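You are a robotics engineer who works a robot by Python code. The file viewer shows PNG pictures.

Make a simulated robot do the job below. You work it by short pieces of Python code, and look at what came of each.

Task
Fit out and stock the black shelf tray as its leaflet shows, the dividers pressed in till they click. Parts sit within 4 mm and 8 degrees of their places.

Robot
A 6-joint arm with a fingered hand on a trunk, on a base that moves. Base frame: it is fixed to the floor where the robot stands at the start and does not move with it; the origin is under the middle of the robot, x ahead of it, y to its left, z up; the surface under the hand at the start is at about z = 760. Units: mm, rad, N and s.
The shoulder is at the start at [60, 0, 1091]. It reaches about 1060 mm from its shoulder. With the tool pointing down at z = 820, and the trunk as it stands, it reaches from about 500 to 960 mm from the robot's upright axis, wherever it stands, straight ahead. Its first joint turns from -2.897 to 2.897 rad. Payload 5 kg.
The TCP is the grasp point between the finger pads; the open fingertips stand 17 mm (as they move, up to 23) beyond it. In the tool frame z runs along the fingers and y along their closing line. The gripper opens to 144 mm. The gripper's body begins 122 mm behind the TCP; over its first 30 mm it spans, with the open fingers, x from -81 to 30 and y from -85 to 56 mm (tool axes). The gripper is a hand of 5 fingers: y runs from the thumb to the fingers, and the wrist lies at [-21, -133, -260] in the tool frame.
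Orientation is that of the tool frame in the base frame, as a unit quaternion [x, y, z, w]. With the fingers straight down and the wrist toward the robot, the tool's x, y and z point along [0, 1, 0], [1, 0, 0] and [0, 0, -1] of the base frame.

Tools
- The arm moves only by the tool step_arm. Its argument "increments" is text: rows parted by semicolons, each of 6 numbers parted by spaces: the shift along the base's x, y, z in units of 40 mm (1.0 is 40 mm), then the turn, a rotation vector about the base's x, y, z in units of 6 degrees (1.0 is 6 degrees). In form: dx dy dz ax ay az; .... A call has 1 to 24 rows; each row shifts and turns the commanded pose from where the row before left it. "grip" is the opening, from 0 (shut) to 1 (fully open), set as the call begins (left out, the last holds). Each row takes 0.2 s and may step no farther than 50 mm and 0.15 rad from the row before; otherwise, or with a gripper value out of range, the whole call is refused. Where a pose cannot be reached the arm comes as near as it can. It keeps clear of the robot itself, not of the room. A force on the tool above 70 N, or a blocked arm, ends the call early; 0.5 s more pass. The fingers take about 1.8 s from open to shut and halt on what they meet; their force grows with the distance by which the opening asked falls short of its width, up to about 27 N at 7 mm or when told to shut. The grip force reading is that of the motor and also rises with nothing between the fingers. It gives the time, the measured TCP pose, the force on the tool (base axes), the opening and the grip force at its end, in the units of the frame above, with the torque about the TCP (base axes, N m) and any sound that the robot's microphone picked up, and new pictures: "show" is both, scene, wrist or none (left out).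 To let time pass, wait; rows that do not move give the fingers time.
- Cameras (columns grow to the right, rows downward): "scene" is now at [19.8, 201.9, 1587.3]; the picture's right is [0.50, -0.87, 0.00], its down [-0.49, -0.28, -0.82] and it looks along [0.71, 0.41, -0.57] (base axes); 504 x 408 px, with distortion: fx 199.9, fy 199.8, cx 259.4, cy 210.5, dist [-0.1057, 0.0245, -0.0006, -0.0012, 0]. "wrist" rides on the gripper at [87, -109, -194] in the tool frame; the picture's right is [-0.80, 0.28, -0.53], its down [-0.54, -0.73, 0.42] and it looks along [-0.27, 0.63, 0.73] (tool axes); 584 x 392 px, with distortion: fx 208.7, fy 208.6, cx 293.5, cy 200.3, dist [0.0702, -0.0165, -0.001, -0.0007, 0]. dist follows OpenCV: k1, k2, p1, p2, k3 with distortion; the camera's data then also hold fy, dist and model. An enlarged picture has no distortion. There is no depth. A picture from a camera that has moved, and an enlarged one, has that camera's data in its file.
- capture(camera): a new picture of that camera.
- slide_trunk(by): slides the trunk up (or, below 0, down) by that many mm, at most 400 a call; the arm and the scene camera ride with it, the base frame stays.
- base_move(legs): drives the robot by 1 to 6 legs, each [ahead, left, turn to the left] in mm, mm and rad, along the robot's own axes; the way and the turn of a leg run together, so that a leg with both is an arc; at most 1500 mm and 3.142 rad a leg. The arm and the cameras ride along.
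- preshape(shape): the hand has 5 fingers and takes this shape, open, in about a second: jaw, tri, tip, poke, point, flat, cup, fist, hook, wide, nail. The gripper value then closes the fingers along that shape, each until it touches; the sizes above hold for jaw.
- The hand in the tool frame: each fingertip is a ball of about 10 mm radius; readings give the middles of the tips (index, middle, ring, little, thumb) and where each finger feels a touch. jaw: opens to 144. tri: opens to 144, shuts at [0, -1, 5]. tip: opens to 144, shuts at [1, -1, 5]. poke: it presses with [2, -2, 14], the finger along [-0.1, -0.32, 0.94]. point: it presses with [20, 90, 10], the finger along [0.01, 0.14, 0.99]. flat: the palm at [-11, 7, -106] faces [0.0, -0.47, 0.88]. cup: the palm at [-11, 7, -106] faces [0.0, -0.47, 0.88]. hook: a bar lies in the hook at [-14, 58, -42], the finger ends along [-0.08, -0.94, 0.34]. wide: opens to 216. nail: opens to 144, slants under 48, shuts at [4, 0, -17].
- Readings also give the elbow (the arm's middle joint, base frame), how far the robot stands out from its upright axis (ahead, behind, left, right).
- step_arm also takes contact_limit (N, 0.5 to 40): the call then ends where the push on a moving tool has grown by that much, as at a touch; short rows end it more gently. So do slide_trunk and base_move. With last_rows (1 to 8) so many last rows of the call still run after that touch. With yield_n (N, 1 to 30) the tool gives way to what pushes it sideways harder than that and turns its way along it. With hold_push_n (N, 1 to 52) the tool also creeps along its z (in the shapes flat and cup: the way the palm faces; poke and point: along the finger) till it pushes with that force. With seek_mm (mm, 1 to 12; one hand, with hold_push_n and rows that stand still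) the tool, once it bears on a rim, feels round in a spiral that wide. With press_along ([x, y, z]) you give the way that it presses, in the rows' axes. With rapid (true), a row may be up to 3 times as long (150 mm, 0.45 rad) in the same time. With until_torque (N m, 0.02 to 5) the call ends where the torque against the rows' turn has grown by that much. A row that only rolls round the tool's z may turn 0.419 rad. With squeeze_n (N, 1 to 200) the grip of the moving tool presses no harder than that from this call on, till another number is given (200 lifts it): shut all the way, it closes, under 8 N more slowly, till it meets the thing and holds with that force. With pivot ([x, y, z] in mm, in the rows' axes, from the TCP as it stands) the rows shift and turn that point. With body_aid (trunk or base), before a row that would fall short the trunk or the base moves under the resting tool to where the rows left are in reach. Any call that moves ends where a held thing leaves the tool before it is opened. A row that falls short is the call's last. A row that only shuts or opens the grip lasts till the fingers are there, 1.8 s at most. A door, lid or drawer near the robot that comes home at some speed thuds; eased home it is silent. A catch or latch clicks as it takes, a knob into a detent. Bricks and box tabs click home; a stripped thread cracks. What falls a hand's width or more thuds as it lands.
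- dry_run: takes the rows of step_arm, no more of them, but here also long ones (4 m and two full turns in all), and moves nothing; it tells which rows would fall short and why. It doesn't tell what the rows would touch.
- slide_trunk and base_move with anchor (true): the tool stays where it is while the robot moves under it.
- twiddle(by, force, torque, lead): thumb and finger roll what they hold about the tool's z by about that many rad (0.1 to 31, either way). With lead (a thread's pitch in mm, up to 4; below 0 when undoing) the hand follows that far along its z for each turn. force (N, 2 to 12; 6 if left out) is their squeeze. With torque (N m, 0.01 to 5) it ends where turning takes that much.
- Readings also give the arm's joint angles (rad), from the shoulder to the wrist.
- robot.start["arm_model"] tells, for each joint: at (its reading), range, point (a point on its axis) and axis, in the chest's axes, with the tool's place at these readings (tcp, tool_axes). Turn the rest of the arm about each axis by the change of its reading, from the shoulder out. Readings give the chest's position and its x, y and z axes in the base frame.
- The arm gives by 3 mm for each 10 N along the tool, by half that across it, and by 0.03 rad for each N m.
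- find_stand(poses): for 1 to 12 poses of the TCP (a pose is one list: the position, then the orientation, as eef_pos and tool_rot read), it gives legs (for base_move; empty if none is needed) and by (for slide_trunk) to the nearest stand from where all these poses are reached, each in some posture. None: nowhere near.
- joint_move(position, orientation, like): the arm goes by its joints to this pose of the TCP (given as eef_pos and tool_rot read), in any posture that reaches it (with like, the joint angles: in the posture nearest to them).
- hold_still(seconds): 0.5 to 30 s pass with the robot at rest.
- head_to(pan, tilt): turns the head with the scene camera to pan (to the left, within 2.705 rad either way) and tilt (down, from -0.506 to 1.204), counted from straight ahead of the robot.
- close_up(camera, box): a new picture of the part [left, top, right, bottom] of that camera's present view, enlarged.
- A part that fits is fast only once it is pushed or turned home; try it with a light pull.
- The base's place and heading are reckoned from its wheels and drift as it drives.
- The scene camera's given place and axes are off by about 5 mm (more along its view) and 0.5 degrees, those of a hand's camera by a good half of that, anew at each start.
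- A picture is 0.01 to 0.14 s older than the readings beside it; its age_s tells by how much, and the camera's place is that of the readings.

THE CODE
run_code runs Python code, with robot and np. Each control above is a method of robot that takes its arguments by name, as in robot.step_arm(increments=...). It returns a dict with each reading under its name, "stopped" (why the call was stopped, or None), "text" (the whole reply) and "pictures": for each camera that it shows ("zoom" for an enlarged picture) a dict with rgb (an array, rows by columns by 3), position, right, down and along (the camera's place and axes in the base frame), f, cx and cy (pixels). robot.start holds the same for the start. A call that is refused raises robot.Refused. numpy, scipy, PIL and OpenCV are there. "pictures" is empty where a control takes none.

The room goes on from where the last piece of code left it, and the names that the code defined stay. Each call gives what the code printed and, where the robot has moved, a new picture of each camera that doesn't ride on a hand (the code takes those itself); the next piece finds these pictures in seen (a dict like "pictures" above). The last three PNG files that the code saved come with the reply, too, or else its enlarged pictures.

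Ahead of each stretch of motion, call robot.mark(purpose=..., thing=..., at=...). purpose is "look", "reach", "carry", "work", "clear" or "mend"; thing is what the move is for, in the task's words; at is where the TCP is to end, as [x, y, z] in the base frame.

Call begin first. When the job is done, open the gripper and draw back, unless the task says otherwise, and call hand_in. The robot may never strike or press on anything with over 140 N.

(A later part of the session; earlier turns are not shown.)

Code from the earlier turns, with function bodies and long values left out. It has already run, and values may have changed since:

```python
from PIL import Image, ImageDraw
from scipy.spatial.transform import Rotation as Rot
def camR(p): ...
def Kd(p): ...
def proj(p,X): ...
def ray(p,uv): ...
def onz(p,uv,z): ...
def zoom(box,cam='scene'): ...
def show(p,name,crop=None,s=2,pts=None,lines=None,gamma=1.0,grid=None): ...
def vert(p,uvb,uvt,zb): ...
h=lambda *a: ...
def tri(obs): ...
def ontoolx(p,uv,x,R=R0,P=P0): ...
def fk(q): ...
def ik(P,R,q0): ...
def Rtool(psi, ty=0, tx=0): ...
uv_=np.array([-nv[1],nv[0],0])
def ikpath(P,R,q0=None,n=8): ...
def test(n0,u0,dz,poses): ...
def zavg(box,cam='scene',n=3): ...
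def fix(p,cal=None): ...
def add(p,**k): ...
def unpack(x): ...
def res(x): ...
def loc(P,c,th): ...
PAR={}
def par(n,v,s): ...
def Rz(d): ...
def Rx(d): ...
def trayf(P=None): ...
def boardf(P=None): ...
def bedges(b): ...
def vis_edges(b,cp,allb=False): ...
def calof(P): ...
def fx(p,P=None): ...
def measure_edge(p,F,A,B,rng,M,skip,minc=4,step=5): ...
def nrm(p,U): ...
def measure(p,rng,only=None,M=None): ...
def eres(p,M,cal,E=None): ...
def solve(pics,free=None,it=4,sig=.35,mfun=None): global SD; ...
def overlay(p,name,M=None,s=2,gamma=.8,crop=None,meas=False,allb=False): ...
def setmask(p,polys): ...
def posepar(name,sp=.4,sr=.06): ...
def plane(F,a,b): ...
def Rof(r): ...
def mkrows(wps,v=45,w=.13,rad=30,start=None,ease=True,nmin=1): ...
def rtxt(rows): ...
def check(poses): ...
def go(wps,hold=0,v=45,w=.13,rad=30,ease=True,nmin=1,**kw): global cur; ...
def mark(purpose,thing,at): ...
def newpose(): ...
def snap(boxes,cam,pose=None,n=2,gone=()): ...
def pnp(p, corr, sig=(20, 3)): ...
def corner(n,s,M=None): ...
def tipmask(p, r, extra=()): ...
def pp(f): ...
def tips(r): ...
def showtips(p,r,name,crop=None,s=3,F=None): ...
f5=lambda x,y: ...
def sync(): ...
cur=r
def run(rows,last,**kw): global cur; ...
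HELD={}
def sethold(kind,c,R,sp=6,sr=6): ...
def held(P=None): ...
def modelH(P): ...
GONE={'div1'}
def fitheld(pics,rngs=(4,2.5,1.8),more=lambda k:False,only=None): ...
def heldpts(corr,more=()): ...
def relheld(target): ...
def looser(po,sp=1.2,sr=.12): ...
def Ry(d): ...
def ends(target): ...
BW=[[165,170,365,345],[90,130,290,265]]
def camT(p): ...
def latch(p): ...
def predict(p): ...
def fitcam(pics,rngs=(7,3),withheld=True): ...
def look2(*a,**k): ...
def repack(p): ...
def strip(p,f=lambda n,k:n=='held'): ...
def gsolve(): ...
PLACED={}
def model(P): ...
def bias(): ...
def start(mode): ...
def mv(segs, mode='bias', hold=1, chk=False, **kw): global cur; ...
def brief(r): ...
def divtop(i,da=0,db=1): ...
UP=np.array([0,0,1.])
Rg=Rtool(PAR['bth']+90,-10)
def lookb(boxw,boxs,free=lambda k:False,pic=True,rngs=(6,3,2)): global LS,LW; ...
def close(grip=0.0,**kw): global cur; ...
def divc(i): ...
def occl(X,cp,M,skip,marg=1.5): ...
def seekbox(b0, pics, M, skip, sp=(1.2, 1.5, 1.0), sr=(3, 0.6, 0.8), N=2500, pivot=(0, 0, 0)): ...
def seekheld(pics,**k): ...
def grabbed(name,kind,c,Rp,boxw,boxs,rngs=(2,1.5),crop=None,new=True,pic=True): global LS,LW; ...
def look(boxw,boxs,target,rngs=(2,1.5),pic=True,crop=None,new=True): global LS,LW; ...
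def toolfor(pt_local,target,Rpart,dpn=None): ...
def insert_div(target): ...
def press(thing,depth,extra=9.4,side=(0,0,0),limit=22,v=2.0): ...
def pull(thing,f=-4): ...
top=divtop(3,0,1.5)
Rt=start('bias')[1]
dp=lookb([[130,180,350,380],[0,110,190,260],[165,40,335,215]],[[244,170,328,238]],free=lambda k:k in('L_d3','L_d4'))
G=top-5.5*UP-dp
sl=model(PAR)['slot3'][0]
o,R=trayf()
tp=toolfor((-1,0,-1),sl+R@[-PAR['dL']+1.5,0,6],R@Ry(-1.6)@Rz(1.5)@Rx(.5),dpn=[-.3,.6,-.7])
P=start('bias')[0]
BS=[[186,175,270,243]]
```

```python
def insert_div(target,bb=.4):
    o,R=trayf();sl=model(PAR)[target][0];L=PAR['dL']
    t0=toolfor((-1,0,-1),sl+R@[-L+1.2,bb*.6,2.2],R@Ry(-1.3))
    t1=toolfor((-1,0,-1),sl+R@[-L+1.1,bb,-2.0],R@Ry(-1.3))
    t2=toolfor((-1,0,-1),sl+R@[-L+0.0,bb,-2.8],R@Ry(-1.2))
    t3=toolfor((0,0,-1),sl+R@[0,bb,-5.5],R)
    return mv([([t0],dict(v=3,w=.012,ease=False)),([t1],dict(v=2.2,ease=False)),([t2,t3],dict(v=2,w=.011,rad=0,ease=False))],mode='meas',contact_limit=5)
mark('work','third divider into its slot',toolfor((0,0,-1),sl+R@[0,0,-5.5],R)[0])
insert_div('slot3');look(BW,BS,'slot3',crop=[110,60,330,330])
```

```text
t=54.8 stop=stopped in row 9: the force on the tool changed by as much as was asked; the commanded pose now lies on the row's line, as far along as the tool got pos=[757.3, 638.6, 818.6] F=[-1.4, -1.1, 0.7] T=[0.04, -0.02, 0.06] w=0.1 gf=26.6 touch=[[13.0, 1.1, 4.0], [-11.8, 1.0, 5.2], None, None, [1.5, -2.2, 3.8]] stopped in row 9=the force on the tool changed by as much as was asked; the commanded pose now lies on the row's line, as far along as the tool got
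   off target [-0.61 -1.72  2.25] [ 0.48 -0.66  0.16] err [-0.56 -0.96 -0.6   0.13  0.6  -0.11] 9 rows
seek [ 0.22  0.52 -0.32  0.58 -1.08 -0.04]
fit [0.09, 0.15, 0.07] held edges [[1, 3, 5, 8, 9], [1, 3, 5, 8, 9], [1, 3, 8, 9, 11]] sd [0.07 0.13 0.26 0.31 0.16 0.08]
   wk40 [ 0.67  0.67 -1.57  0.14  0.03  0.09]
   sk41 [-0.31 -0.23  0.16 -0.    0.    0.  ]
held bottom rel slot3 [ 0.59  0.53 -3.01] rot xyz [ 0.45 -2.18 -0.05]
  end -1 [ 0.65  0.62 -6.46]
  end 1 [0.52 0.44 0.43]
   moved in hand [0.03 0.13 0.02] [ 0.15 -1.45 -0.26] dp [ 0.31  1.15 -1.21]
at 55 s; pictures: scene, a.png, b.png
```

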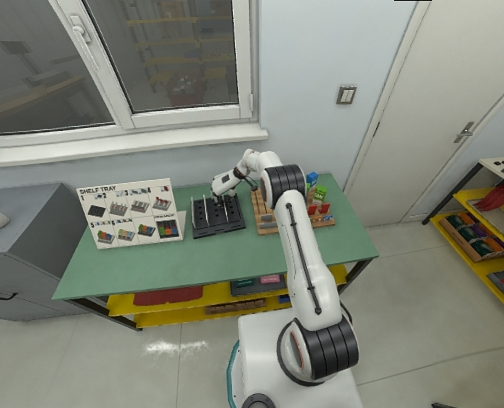

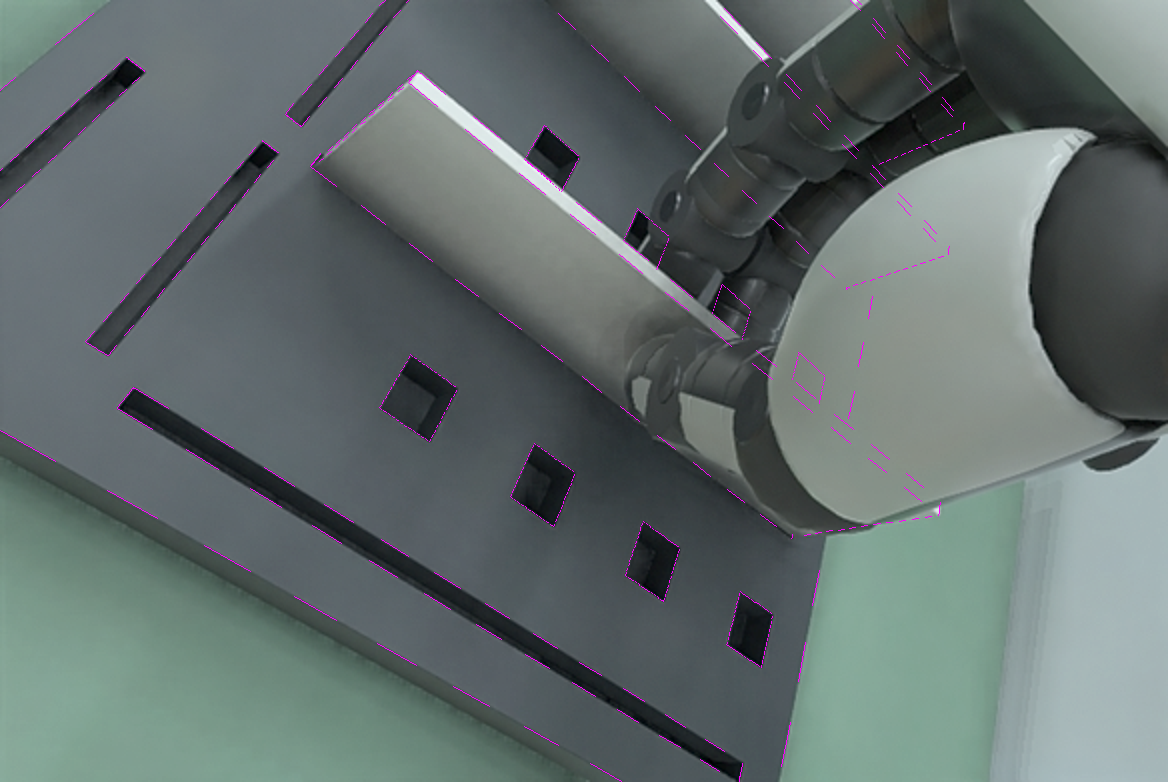

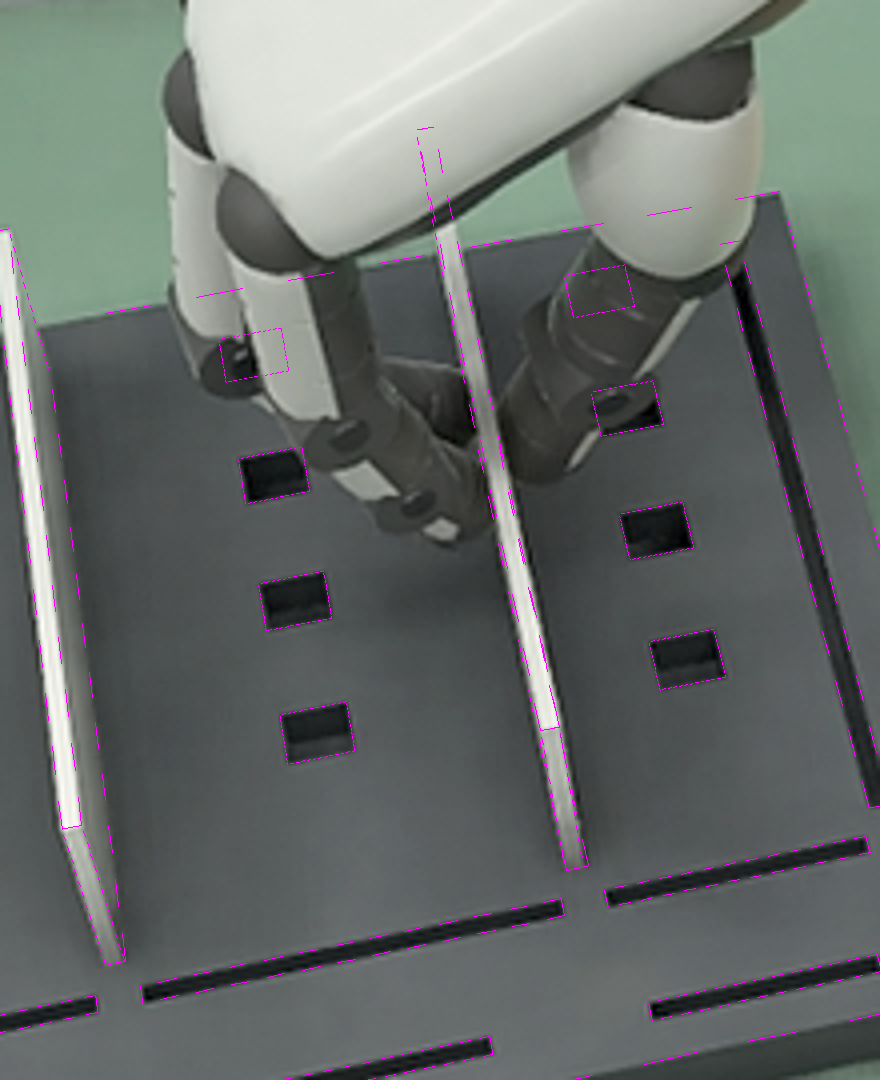

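```python
P,Rt=start('meas')
t1=(P+R@[-1.2,-.5,0.2],Rt);t2=(P+R@[-.8,-.5,-3.2],R@Ry(.9)@R.T@Rt)
mv([([t1],dict(v=1.4,ease=False)),([t2],dict(v=1.4,ease=False))],mode='meas',contact_limit=5)
look(BW,BS,'slot3',pic=False)
```

```text
t=56.4 stop=stopped in row 5: the force on the tool changed by as much as was asked; the commanded pose now lies on the row's line, as far along as the tool got pos=[757.6, 638.2, 815.9] F=[-0.7, -0.6, -0.1] T=[0.0, 0.0, 0.07] w=0.6 gf=27.0 touch=[[11.5, 1.6, 3.5], [-15.1, 0.8, 5.2], None, None, [0.1, -2.5, 4.4]] stopped in row 5=the force on the tool changed by as much as was asked; the commanded pose now lies on the row's line, as far along as the tool got
   off target [0.84 0.37 0.5 ] [ 0.21 -0.28  0.25] err [-0.56 -0.96 -0.6   0.13  0.6  -0.11] 5 rows
seek [ 1.47  0.1  -0.02 -0.85  0.62 -0.21]
fit [0.1, 0.14, 0.06] held edges [[1, 3, 5, 8, 9], [1, 3, 5, 8, 9], [1, 3, 8, 9]] sd [0.09 0.2  0.24 0.35 0.18 0.12]
   sk43 [-0.37 -0.31  0.28 -0.01  0.01  0.01]
   wk42 [ 0.44 -0.16 -1.58  0.02 -0.05 -0.01]
held bottom rel slot3 [ 0.05  0.04 -4.98] rot xyz [-0.25 -1.5  -0.24]
  end -1 [ 0.08  0.41 -7.35]
  end 1 [ 0.02 -0.33 -2.61]
   moved in hand [1.38 0.01 0.5 ] [-0.76  0.08 -0.35] dp [ 0.61 -0.12 -1.48]
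at 56 s; pictures: scene, z.png
```

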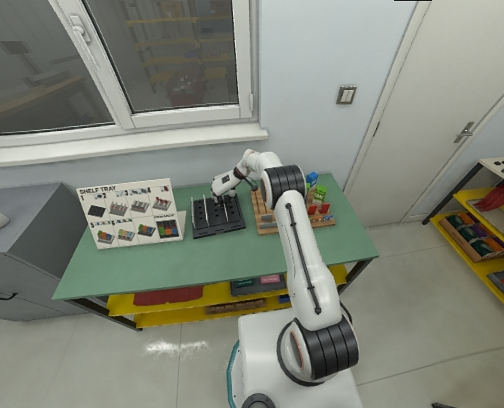

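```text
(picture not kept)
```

```python
def press(thing,depth,extra=9.0,side=(0,0,0),limit=22,v=2.0,Rc=None):
    P,Rt=start('meas');mark('work','press '+thing+' till it clicks',P-depth*UP)
    return mv([([(P+np.array(side)-(depth+extra)*UP,Rt if Rc is None else Rc@Rt)],dict(v=v,ease=False))],mode='meas',contact_limit=limit)
r=press('third divider',4.3,Rc=R@Ry(.8)@R.T)
if r.get('heard'): pull('third divider',-4.5)
look(BW,BS,'slot3',crop=[110,60,330,330])
```

```text
t=58.1 stop=None pos=[758.4, 639.4, 811.4] F=[4.2, -1.4, 13.6] T=[-0.04, -0.05, 0.01] w=0.0 gf=26.7 touch=[[13.7, 1.2, 4.0], [-12.3, 1.2, 4.8], None, None, [-0.2, -3.3, 3.5]] heard=snap
   off target [0.8 1.2 8.8] [ 0.36  0.11 -0.08] err [ 0.24  0.24  8.2   0.49  0.71 -0.19] 8 rows
t=59.2 stop=None pos=[757.7, 637.8, 812.6] F=[6.7, 1.5, -3.2] T=[0.03, -0.02, -0.02] w=0.0 gf=27.5 mean force=[5.71, 1.1, -3.71] touch=[[13.1, 0.9, 3.5], [-11.8, 1.5, 4.9], None, None, [0.7, -2.2, 4.1]]
   off target [-0.7  -1.6  -8.97] [-0.37  0.03  0.09] err [-0.46 -1.36 -0.77  0.12  0.74 -0.1 ] 5 rows
seek [-0.34  0.55 -0.36  1.51  0.72  0.38]
fit [0.1, 0.13, 0.07] held edges [[1, 3, 5, 8, 9], [1, 3, 5, 8, 9], [1, 3, 8, 9]] sd [0.1  0.21 0.25 0.41 0.2  0.11]
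   wk44 [ 0.68 -0.33  0.06  0.06  0.05  0.05]
   sk45 [-0.32 -0.25  0.18 -0.    0.01  0.  ]
held bottom rel slot3 [ 0.28  0.27 -9.23] rot xyz [ 0.15 -0.27 -0.  ]
  end -1 [ 0.28  0.27 -9.66]
  end 1 [ 0.28  0.26 -8.81]
   moved in hand [-0.4  -0.03 -0.33] [0.29 0.42 0.22] dp [ 0.37 -0.11  0.18]
at 59 s; pictures: scene, a.png, b.png
```

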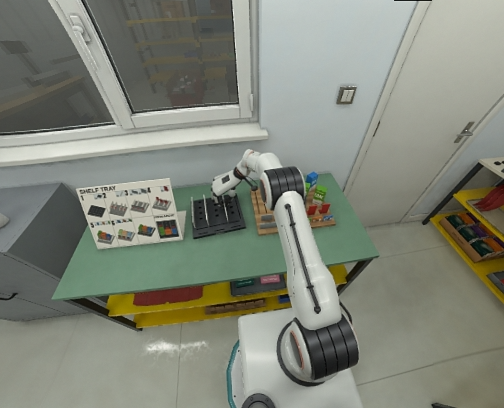

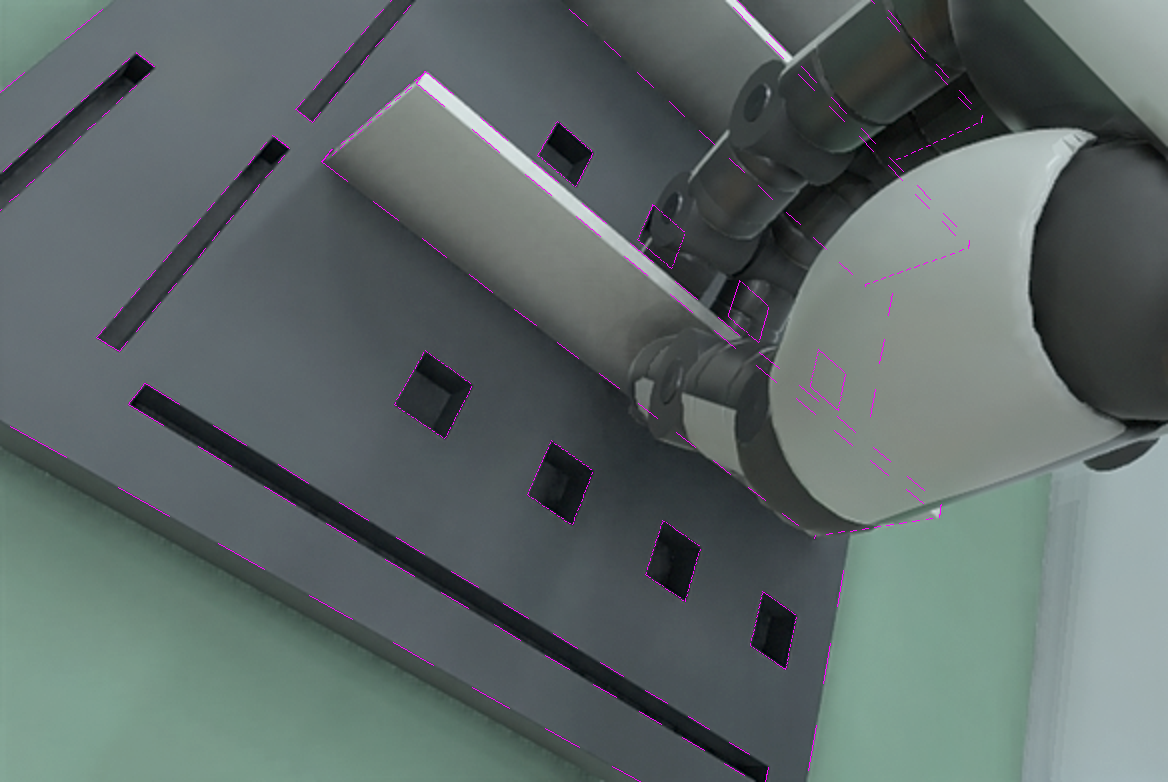

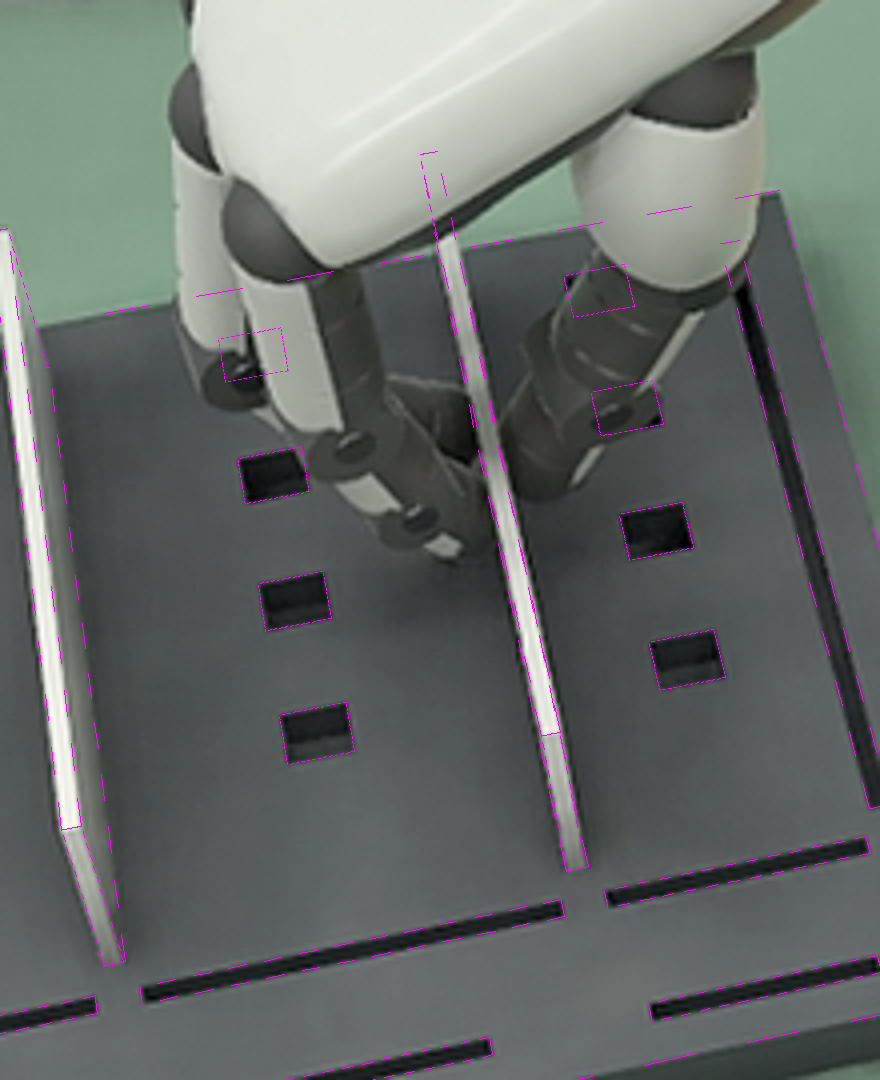

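```python
PLACED['D3']=('slot3',[0,0,22.55],[PAR['dL'],2,22.55],'plate')
def hand_spheres(wd,shape='tri'):
    hw=wd/2+10;k=(hw-20)
    S=[]
    def chain(pts):
        for (a,ra),(b,rb) in zip(pts[:-1],pts[1:]):
            for t in np.linspace(0,1,5): S.append(np.r_[np.array(a)*(1-t)+np.array(b)*t,ra*(1-t)+rb*t])
    chain([((0,-hw-1,5),10.5),((1,-36-k*.72,-22),12.5),((3,-45-k*.45,-52),15),((5,-43-k*.3,-72),21),((6,-42-k*.15,-100),21),((8,-42,-128),18)])
    chain([((12,hw,6),10),((14,32+k*.9,-9),10),((15,44+k*.7,-32),11),((15,44,-100),12)])
    chain([((-13,hw,6),10),((-13,38+k*.9,-10),10),((-12,61+k*.55,-40),11),((-11,48,-108),12)])
    chain([((-35,-10,-80),10),((-35,10,-62),10),((-35,40,-68),11),((-35,42,-112),12)])
    chain([((-52,-11,-88),10),((-54,5,-72),10),((-58,28,-78),11),((-60,30,-112),12)])
    for x in(12,-20,-55): chain([((x,32,-118),20),((x*.6-8,-55,-175),28)])
    chain([((-21,-70,-190),42),((-21,-133,-260),55)]);chain([((87,-109,-194),24),((20,-85,-200),10)])
    return np.array(S)
def clear(P,Rt,wd,skip=(),M=None,top=3):
    M=model(PAR) if M is None else M;S=hand_spheres(wd);X=P+S[:,:3]@Rt.T;out=[]
    for n,b in M.items():
        if n in GONE or n in skip or b[3]=='hole': continue
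        l=abs((X-b[0])@b[1])-b[2];d=np.linalg.norm(np.maximum(l,0),axis=1)+np.minimum(l.max(1),0)-S[:,3];i=d.argmin();out.append((round(float(d[i]),1),n,S[i,:3].round().tolist()))
    return sorted(out)[:top]
top=divtop(4,-30,4.5)
for tx in(0,10,-10): print(tx,Rtool(PAR['bth']+90,-10,tx)[:,2]@uv_,clear(top-6*UP,Rtool(PAR['bth']+90,-10,tx),16,skip=('div4',)))
```

```text
0 -0.0006427331298635301 [(-1.7, 'cr1', [5.0, -42.0, -72.0]), (3.5, 'soy1', [5.0, -42.0, -72.0]), (21.0, 'board', [12.0, 18.0, 6.0])]
10 -0.1742799567413005 [(10.4, 'cr1', [3.0, -44.0, -52.0]), (15.9, 'soy1', [4.0, -43.0, -67.0]), (18.0, 'board', [12.0, 18.0, 6.0])]
-10 0.1730140196024857 [(-14.4, 'cr1', [6.0, -42.0, -86.0]), (-6.2, 'soy1', [5.0, -42.0, -79.0]), (20.4, 'board', [0.0, -19.0, 5.0])]
at 59 s; pictures: none, as the robot has not moved
```

```python
Rg4=Rtool(PAR['bth']+90,-10,10);P,Rt=start('bias');ob,Rb=boardf()
pre=top+28*UP+Rb@[0,1.5,0]
wps=[(P+52*UP,None),(pre+22*UP+Rb@[0,8,0],Rg4),(pre,Rg4)]
rows,poses=mkrows(wps,start=[P,Rt],v=12,w=.04,rad=18)
print(min(clear(p_,r_,16,skip=('D3',))[0] for p_,r_ in poses))
mark('clear','third divider',P+35*UP);mark('reach','fourth divider',top-6*UP)
r=mv([([(P+.5*UP,None)],dict(v=2,ease=False)),(wps,dict(v=40,rad=18))],grip=0.10,chk=True)
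dp=lookb([[130,180,350,380],[0,110,190,260],[165,40,335,215]],[[244,170,328,238]],free=lambda k:k in('L_d4',));pp(lambda k:k[:2]=='L_')
```

```text
(13.2, 'cr1', [2.0, -42.0, -44.0])
ik err 0.0 min [-0.09  0.87  1.05  0.19  1.3  -2.47] max [ 0.23  1.04  1.16  0.47  1.36 -2.43] step [0.04 0.05 0.04 0.04 0.03 0.02]
t=64.3 stop=None pos=[838.2, 364.7, 843.8] F=[0.3, -0.3, -0.3] T=[-0.03, -0.01, -0.02] w=15.3 gf=0.0
   off target [ 1.27 -0.21  0.31] [-0.01  0.19  0.06] err [ 0.71 -1.16 -0.29  0.24  0.72 -0.16] 12 rows
fit [0.51, 0.51, 0.2, 0.12] [ 1.19 -0.18 -0.98 -0.01  0.15  0.17] dp [ 0.39  0.06 -1.24]
L_d1=0.00(0.00), L_d2=6.67(0.00), L_d3=3.87(0.00), L_d4=0.03(0.10)
at 64 s; pictures: scene, a.png, b.png
```

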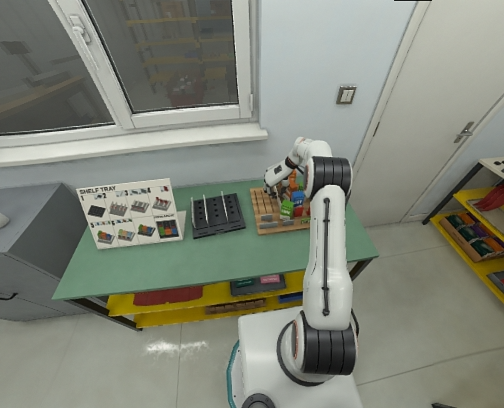

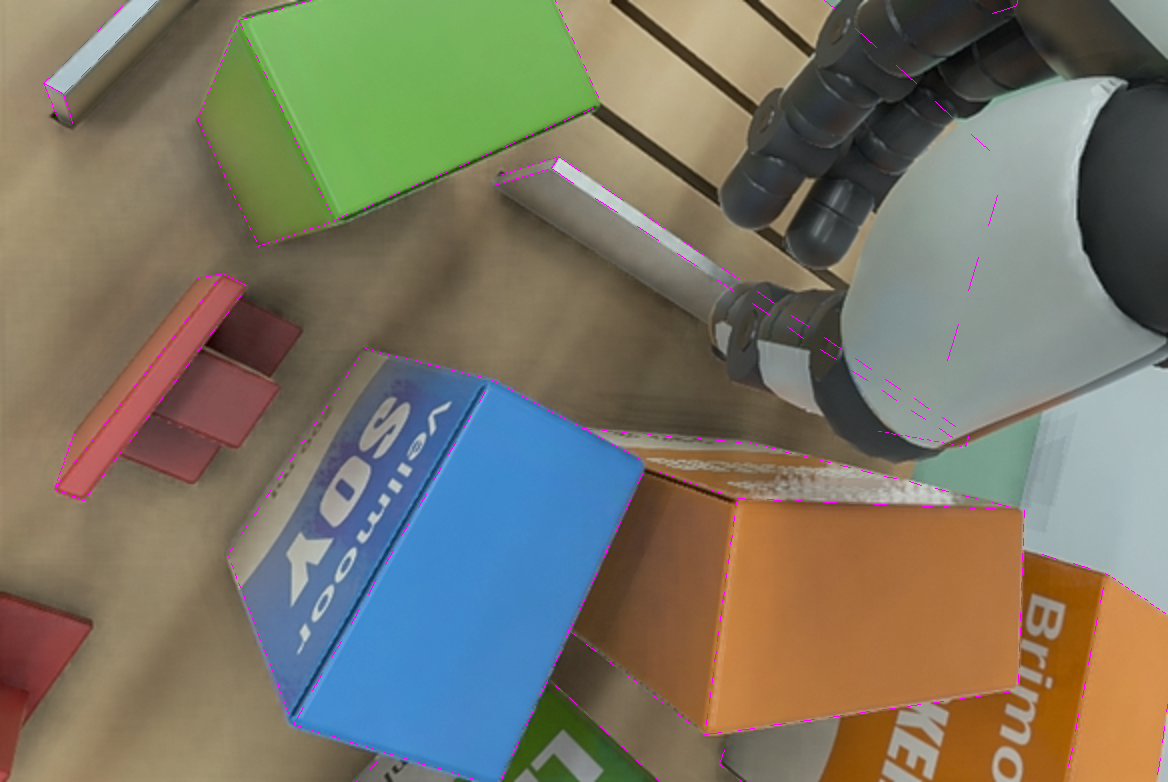

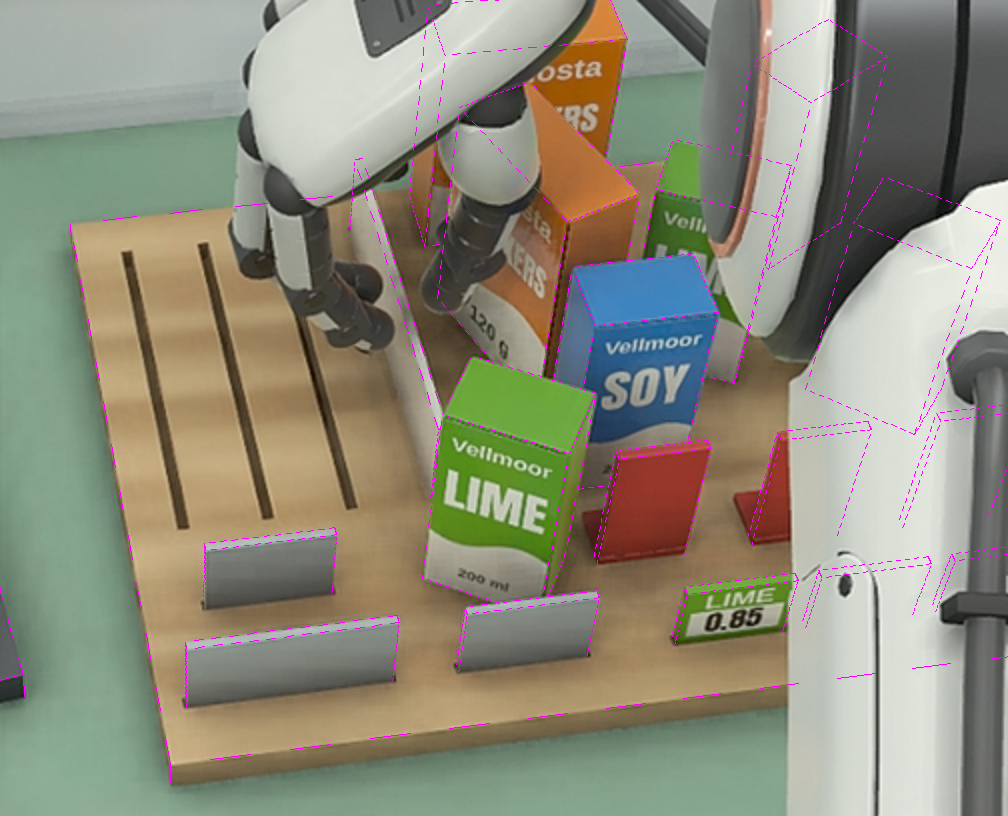

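```python
RED_VIEW=[LW[0],LW[1]]
G=top-7.5*UP-dp
mark('reach','fourth divider',G)
mv([([(G,Rg4)],dict(v=14))],mode='meas',hold=0)
close()
c_,Rp=divc(4);Rp=Rp@Rx(-5);c_=c_+Rb@[0,2,0]
grabbed('div4','div',c_,Rp,[[130,170,350,360],[0,110,190,260],[165,40,335,215]],[[244,170,328,238]],crop=[90,40,320,290])
```

```text
t=65.6 stop=None pos=[834.7, 363.7, 809.8] F=[0.5, 0.7, -0.2] T=[-0.01, 0.03, 0.06] w=15.3 gf=0.0
   off target [-2.27  0.29  0.57] [-0.01  0.19  0.06] err [-1.56 -0.87  0.28  0.23  0.91 -0.1 ] 4 rows
t=67.1 stop=None pos=[834.5, 363.5, 810.2] F=[-0.3, 0.7, 0.8] T=[0.05, 0.03, 0.09] w=2.3 gf=26.7 mean force=[-0.29, 0.09, 0.14] touch=[[9.8, 2.1, 5.2], [-13.3, 2.9, 4.8], None, None, [-1.3, -2.3, 3.8]]
seek [ 0.95  2.74  0.47  0.12  0.23 -0.11]
fit [0.48, 0.46, 0.21, 0.13] held edges [[1, 3, 5, 8, 9], [], [5, 9], [1, 3, 9]] sd [0.16 0.42 0.57 0.53 0.25 0.22]
   sk49 [-0.01 -0.09 -0.04 -0.01 -0.    0.03]
   wk48 [-0.65 -0.56 -2.28 -0.08  0.2  -0.03]
held moved [0.81 2.53 1.17] [-0.68 -0.36  0.06] in tool [-31.39   3.78  23.69] dp [-1.28 -0.87 -2.76]
at 67 s; pictures: scene, a.png, b.png
```

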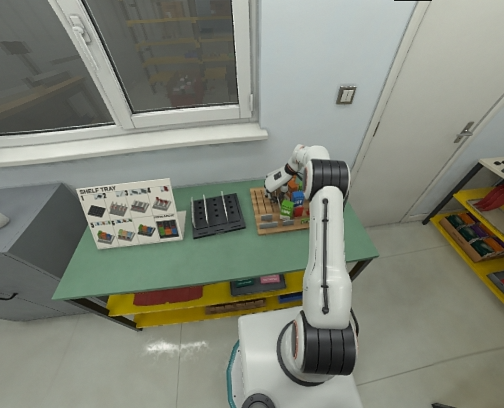

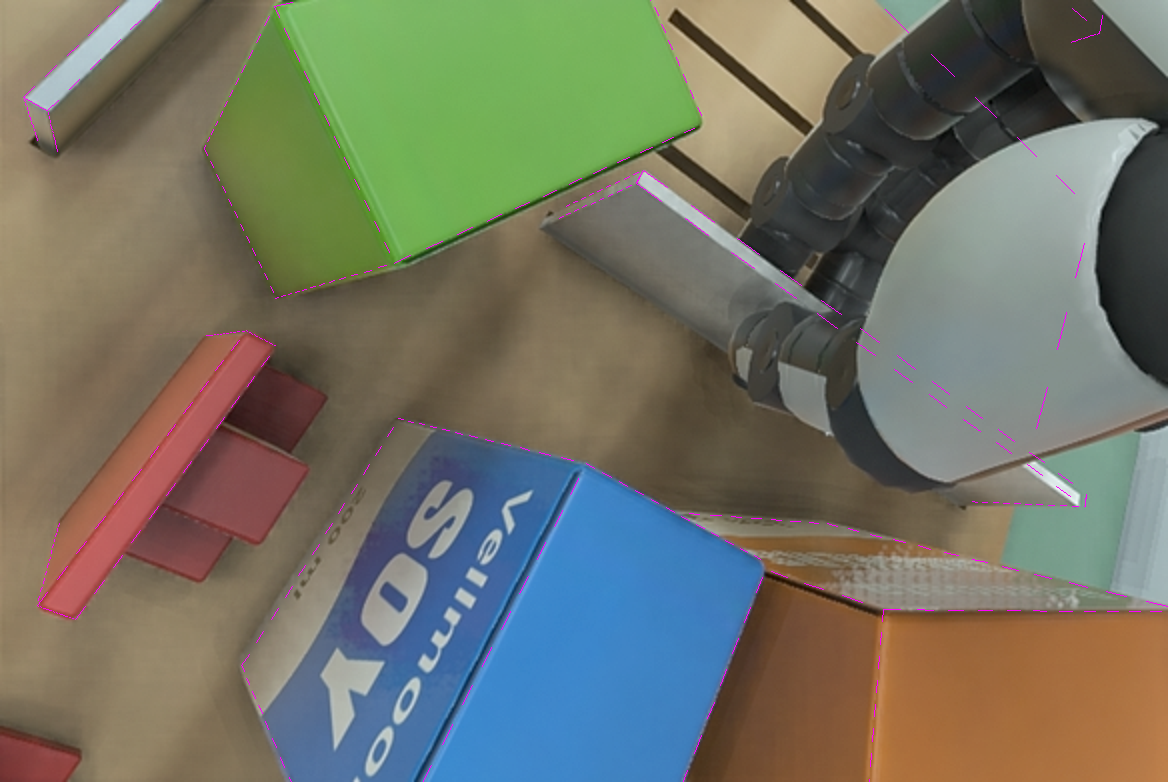

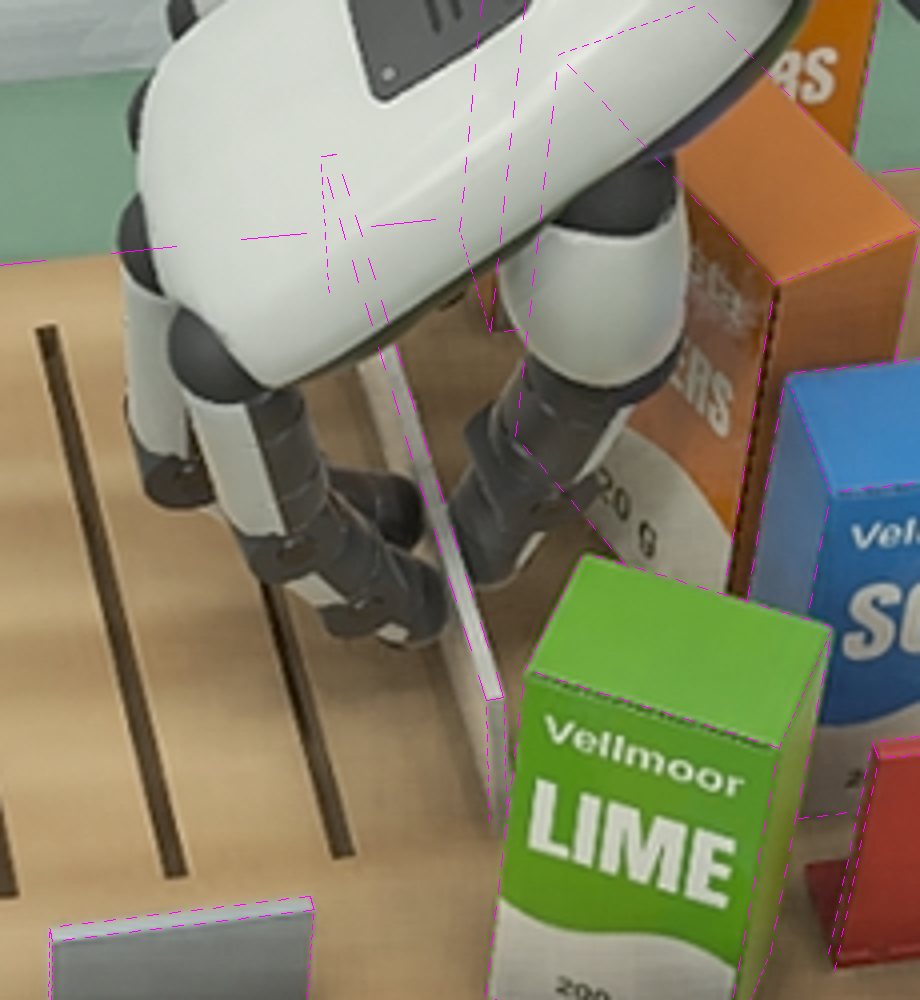

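```python
RED_VIEW+=[LW[0],LW[1]]
sl=model(PAR)['slot4'][0];o,R=trayf()
tp=toolfor((-1,0,-1),sl+R@[-PAR['dL']+1.5,0,7],R@Ry(-2.0)@Rz(1.9)@Rx(2),dpn=[0,.3,-1.2]);print(tp[0])
P=start('bias')[0]
mark('carry','fourth divider',tp[0])
mv([([(P+18*UP+Rb@[0,2,0],None)],dict(v=9,ease=False)),([(P+44*UP+Rb@[0,8,0],None),(P+46*UP+Rb@[0,50,0],None),(tp[0]+20*UP,tp[1]),tp],dict(v=34,rad=16))],chk=True)
HELD['dp']=np.array([0,.3,-1.2]);BS=[[192,178,276,246]]
def look(boxw,boxs,target,rngs=(2,1.5),pic=True,crop=None,new=True,**sk):
    global LW,LS
    if new:
        LW=snap(boxw,'wrist',gone=GONE);LS=snap(boxs,'scene',gone=GONE) if boxs else []
        po=LW[0]['pose'];looser(po)
        for i in range(3): PAR[f'p_{po}_{i}']=HELD['dp'][i]*.5
        for p in LW+LS: tipmask(p,cur)
    fitcam(LW+LS);predict(LW[0]);seekheld(LW+LS,**sk);fitheld(LW+LS,rngs);relheld(target);old=HELD['inc'];latch(LW[0]);ends(target)
    print('   moved in hand',old[1].T@(HELD['inc'][0]-old[0]),np.degrees(Rot.from_matrix(old[1].T@HELD['inc'][1]).as_rotvec()),'dp',HELD['dp'])
    if pic:
        overlay(LW[0],'a',M=modelH(PAR),gamma=.7)
        if LS: overlay(LS[0],'b',M=modelH(PAR),gamma=.7,crop=crop,s=2 if crop is None else 4)
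    else: Image.new('RGB',(8,8)).save('z.png')
look([[165,170,385,345],[90,130,290,265]],BS,'slot4',crop=[130,40,350,310],sp=(1.2,2,1.5),sr=(3.5,1.2,1.5),N=6000)
```

```text
[751.94 562.7  828.27]
ik err 0.0 min [-0.03  0.83  1.14  0.2   1.18 -2.49] max [ 0.23  0.95  1.3   0.44  1.3  -2.41] step [0.04 0.03 0.03 0.04 0.03 0.04]
t=70.1 stop=None pos=[752.1, 564.7, 828.3] F=[-0.3, 1.4, -0.1] T=[0.02, 0.01, 0.02] w=1.3 gf=26.5 touch=[[11.9, 2.3, 5.4], [-12.2, 3.4, 4.4], None, None, [-0.1, -0.7, 4.7]]
   off target [0.16 2.   0.03] [-0.04 -0.01 -0.35] err [-0.37  1.03 -0.42  0.02  0.67 -0.38] 13 rows
seek [-1.03 -2.36 -0.83 -5.3   0.98 -0.82]
fit [0.14, 0.13, 0.07] held edges [[0, 1, 3, 4, 8, 9], [0, 1, 3, 4, 5, 8, 9], [1, 2, 3, 8, 9]] sd [0.09 0.13 0.26 0.11 0.12 0.1 ]
   sk51 [ 0.18 -0.19  0.13 -0.   -0.    0.02]
   wk50 [-0.55  0.98 -1.28  0.06  0.08  0.04]
held bottom rel slot4 [-2.25 -0.38  8.43] rot xyz [-3.31 -0.91  0.6 ]
  end -1 [-2.23 -1.37  7.03]
  end 1 [-2.27  0.61  9.83]
   moved in hand [-0.95 -2.45 -1.14] [-5.27  1.15 -0.94] dp [-0.88  1.21 -1.23]
at 70 s; pictures: scene, a.png, b.png
```

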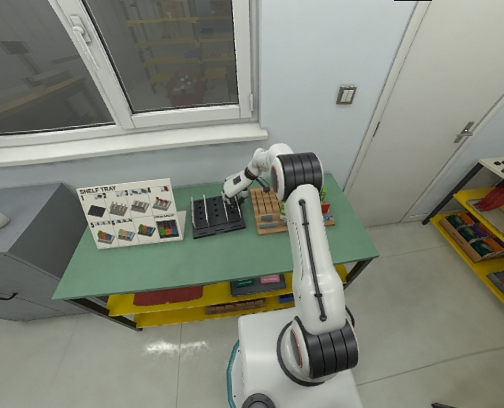

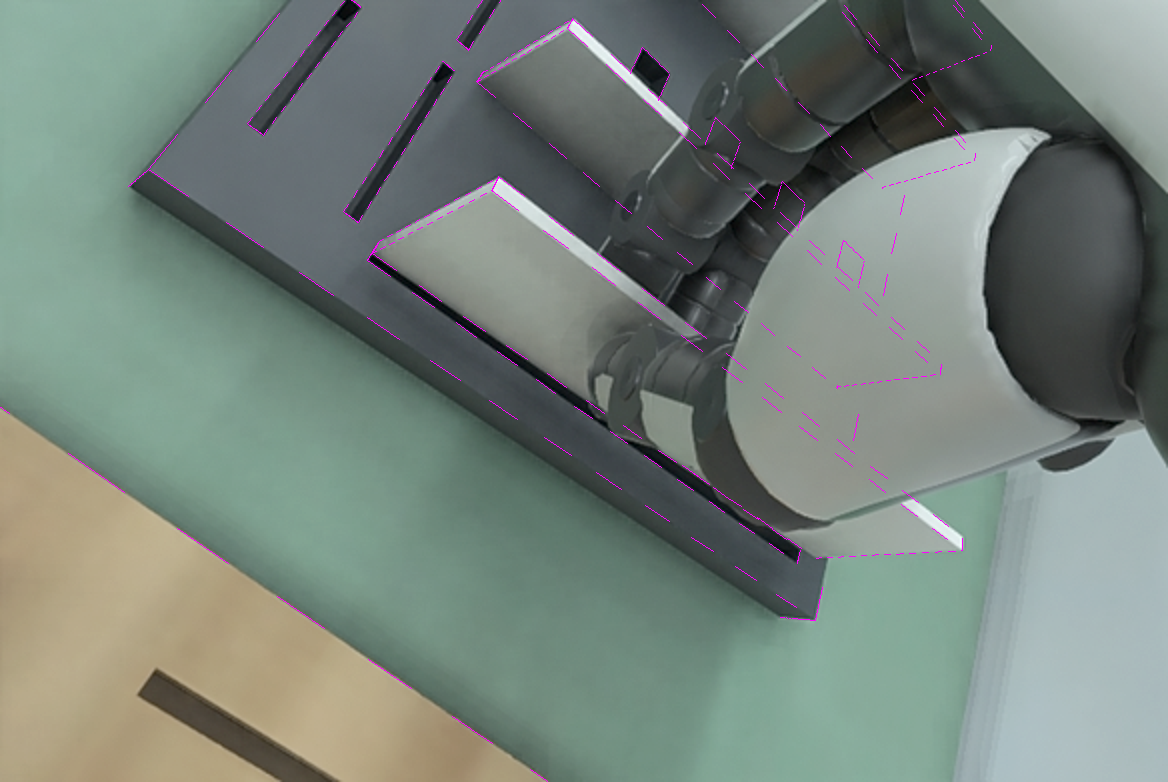

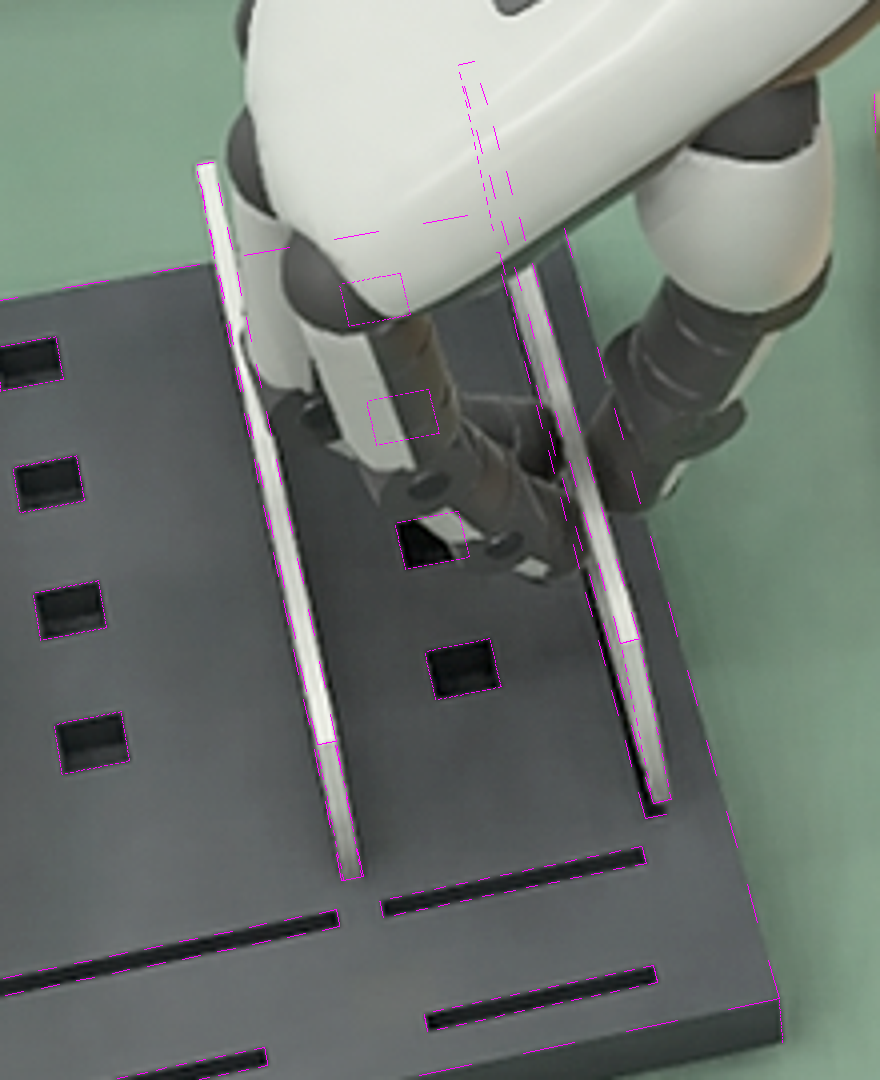

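```python
L=PAR['dL'];t0=toolfor((-1,0,-1),sl+R@[-L+1.1,0.1,3.0],R@Ry(-1.4))
mark('work','fourth divider into its slot',toolfor((0,0,-1),sl+R@[0,0,-5.5],R)[0])
mv([([t0],dict(v=3,w=.02,ease=False))],mode='meas')
BW4=[[165,170,385,345],[90,130,290,265]]
look(BW4,BS,'slot4',pic=False)
```

```text
t=71.1 stop=None pos=[753.9, 562.4, 826.1] F=[-0.3, 0.0, 0.0] T=[0.01, 0.05, -0.04] w=1.3 gf=26.5 touch=[[11.0, 2.5, 4.6], [-12.8, 2.9, 5.5], None, None, [-0.2, -1.2, 4.1]]
   off target [-1.63 -1.73  1.24] [ 0.41 -0.1   0.12] err [-2.   -0.7   0.83  0.43  0.59 -0.22] 4 rows
seek [ 0.01  0.03 -0.03  0.04 -0.01 -0.04]
fit [0.15, 0.13, 0.07] held edges [[0, 1, 3, 4, 8, 9], [0, 1, 3, 4, 5, 8, 9], [1, 2, 3, 8, 9]] sd [0.09 0.14 0.24 0.11 0.13 0.11]
   wk52 [ 0.23  0.36 -0.42  0.12  0.02 -0.01]
   sk53 [ 0.19 -0.17  0.04 -0.   -0.    0.01]
held bottom rel slot4 [ 0.59 -0.81  6.01] rot xyz [ 0.12 -1.58  0.14]
  end -1 [ 0.62 -1.03  3.51]
  end 1 [ 0.55 -0.59  8.51]
   moved in hand [-0.07  0.06 -0.19] [-0.03  0.14  0.04] dp [ 0.21  0.7  -0.11]
at 71 s; pictures: scene, z.png
```

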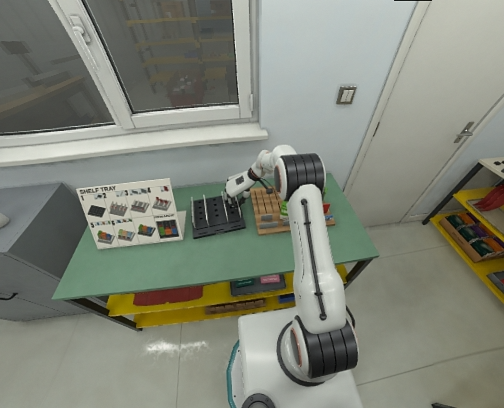

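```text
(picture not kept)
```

```python
def insert_div(target,bb=.15):
    o,R=trayf();sl=model(PAR)[target][0];L=PAR['dL']
    t0=toolfor((-1,0,-1),sl+R@[-L+.9,bb,1.6],R@Ry(-1.5))
    t1=toolfor((-1,0,-1),sl+R@[-L+.8,bb,-2.0],R@Ry(-1.5))
    t2=toolfor((-1,0,-1),sl+R@[-L-.6,bb,-3.0],R@Ry(-1.4))
    t3=toolfor((0,0,-1),sl+R@[-.5,bb,-5.0],R)
    return mv([([t0],dict(v=2.2,w=.012,ease=False)),([t1],dict(v=2,ease=False)),([t2,t3],dict(v=1.8,w=.01,rad=0,ease=False))],mode='meas',contact_limit=6)
insert_div('slot4');look(BW4,BS,'slot4',crop=[130,40,350,310])
```

```text
t=73.2 stop=None pos=[753.1, 563.2, 814.9] F=[0.5, -0.2, 0.1] T=[0.02, -0.03, 0.0] w=1.3 gf=26.7 touch=[[11.2, 2.3, 4.8], [-12.9, 1.7, 4.3], None, None, [-1.0, -1.8, 4.2]]
   off target [-0.57 -0.34 -1.1 ] [-0.36 -0.1   0.32] err [-2.57 -1.05 -0.27  0.06  0.48  0.08] 9 rows
seek [ 0.59 -0.44  0.97 -0.13 -0.89 -0.38]
fit [0.15, 0.13, 0.07] held edges [[1, 3, 8, 9], [1, 3, 5, 8, 9], [1, 3, 8, 9]] sd [0.12 0.27 0.43 0.41 0.16 0.16]
   wk54 [ 0.38 -0.58 -0.97 -0.06  0.04  0.14]
   sk55 [ 0.21 -0.16  0.06 -0.    0.    0.01]
held bottom rel slot4 [ 0.14  0.36 -4.09] rot xyz [-0.04 -1.23 -0.12]
  end -1 [ 0.16  0.55 -6.03]
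  end 1 [ 0.12  0.17 -2.15]
   moved in hand [ 0.72 -0.24  1.2 ] [ 0.14 -1.2  -0.36] dp [-0.1  -0.59 -1.18]
at 73 s; pictures: scene, a.png, b.png
```

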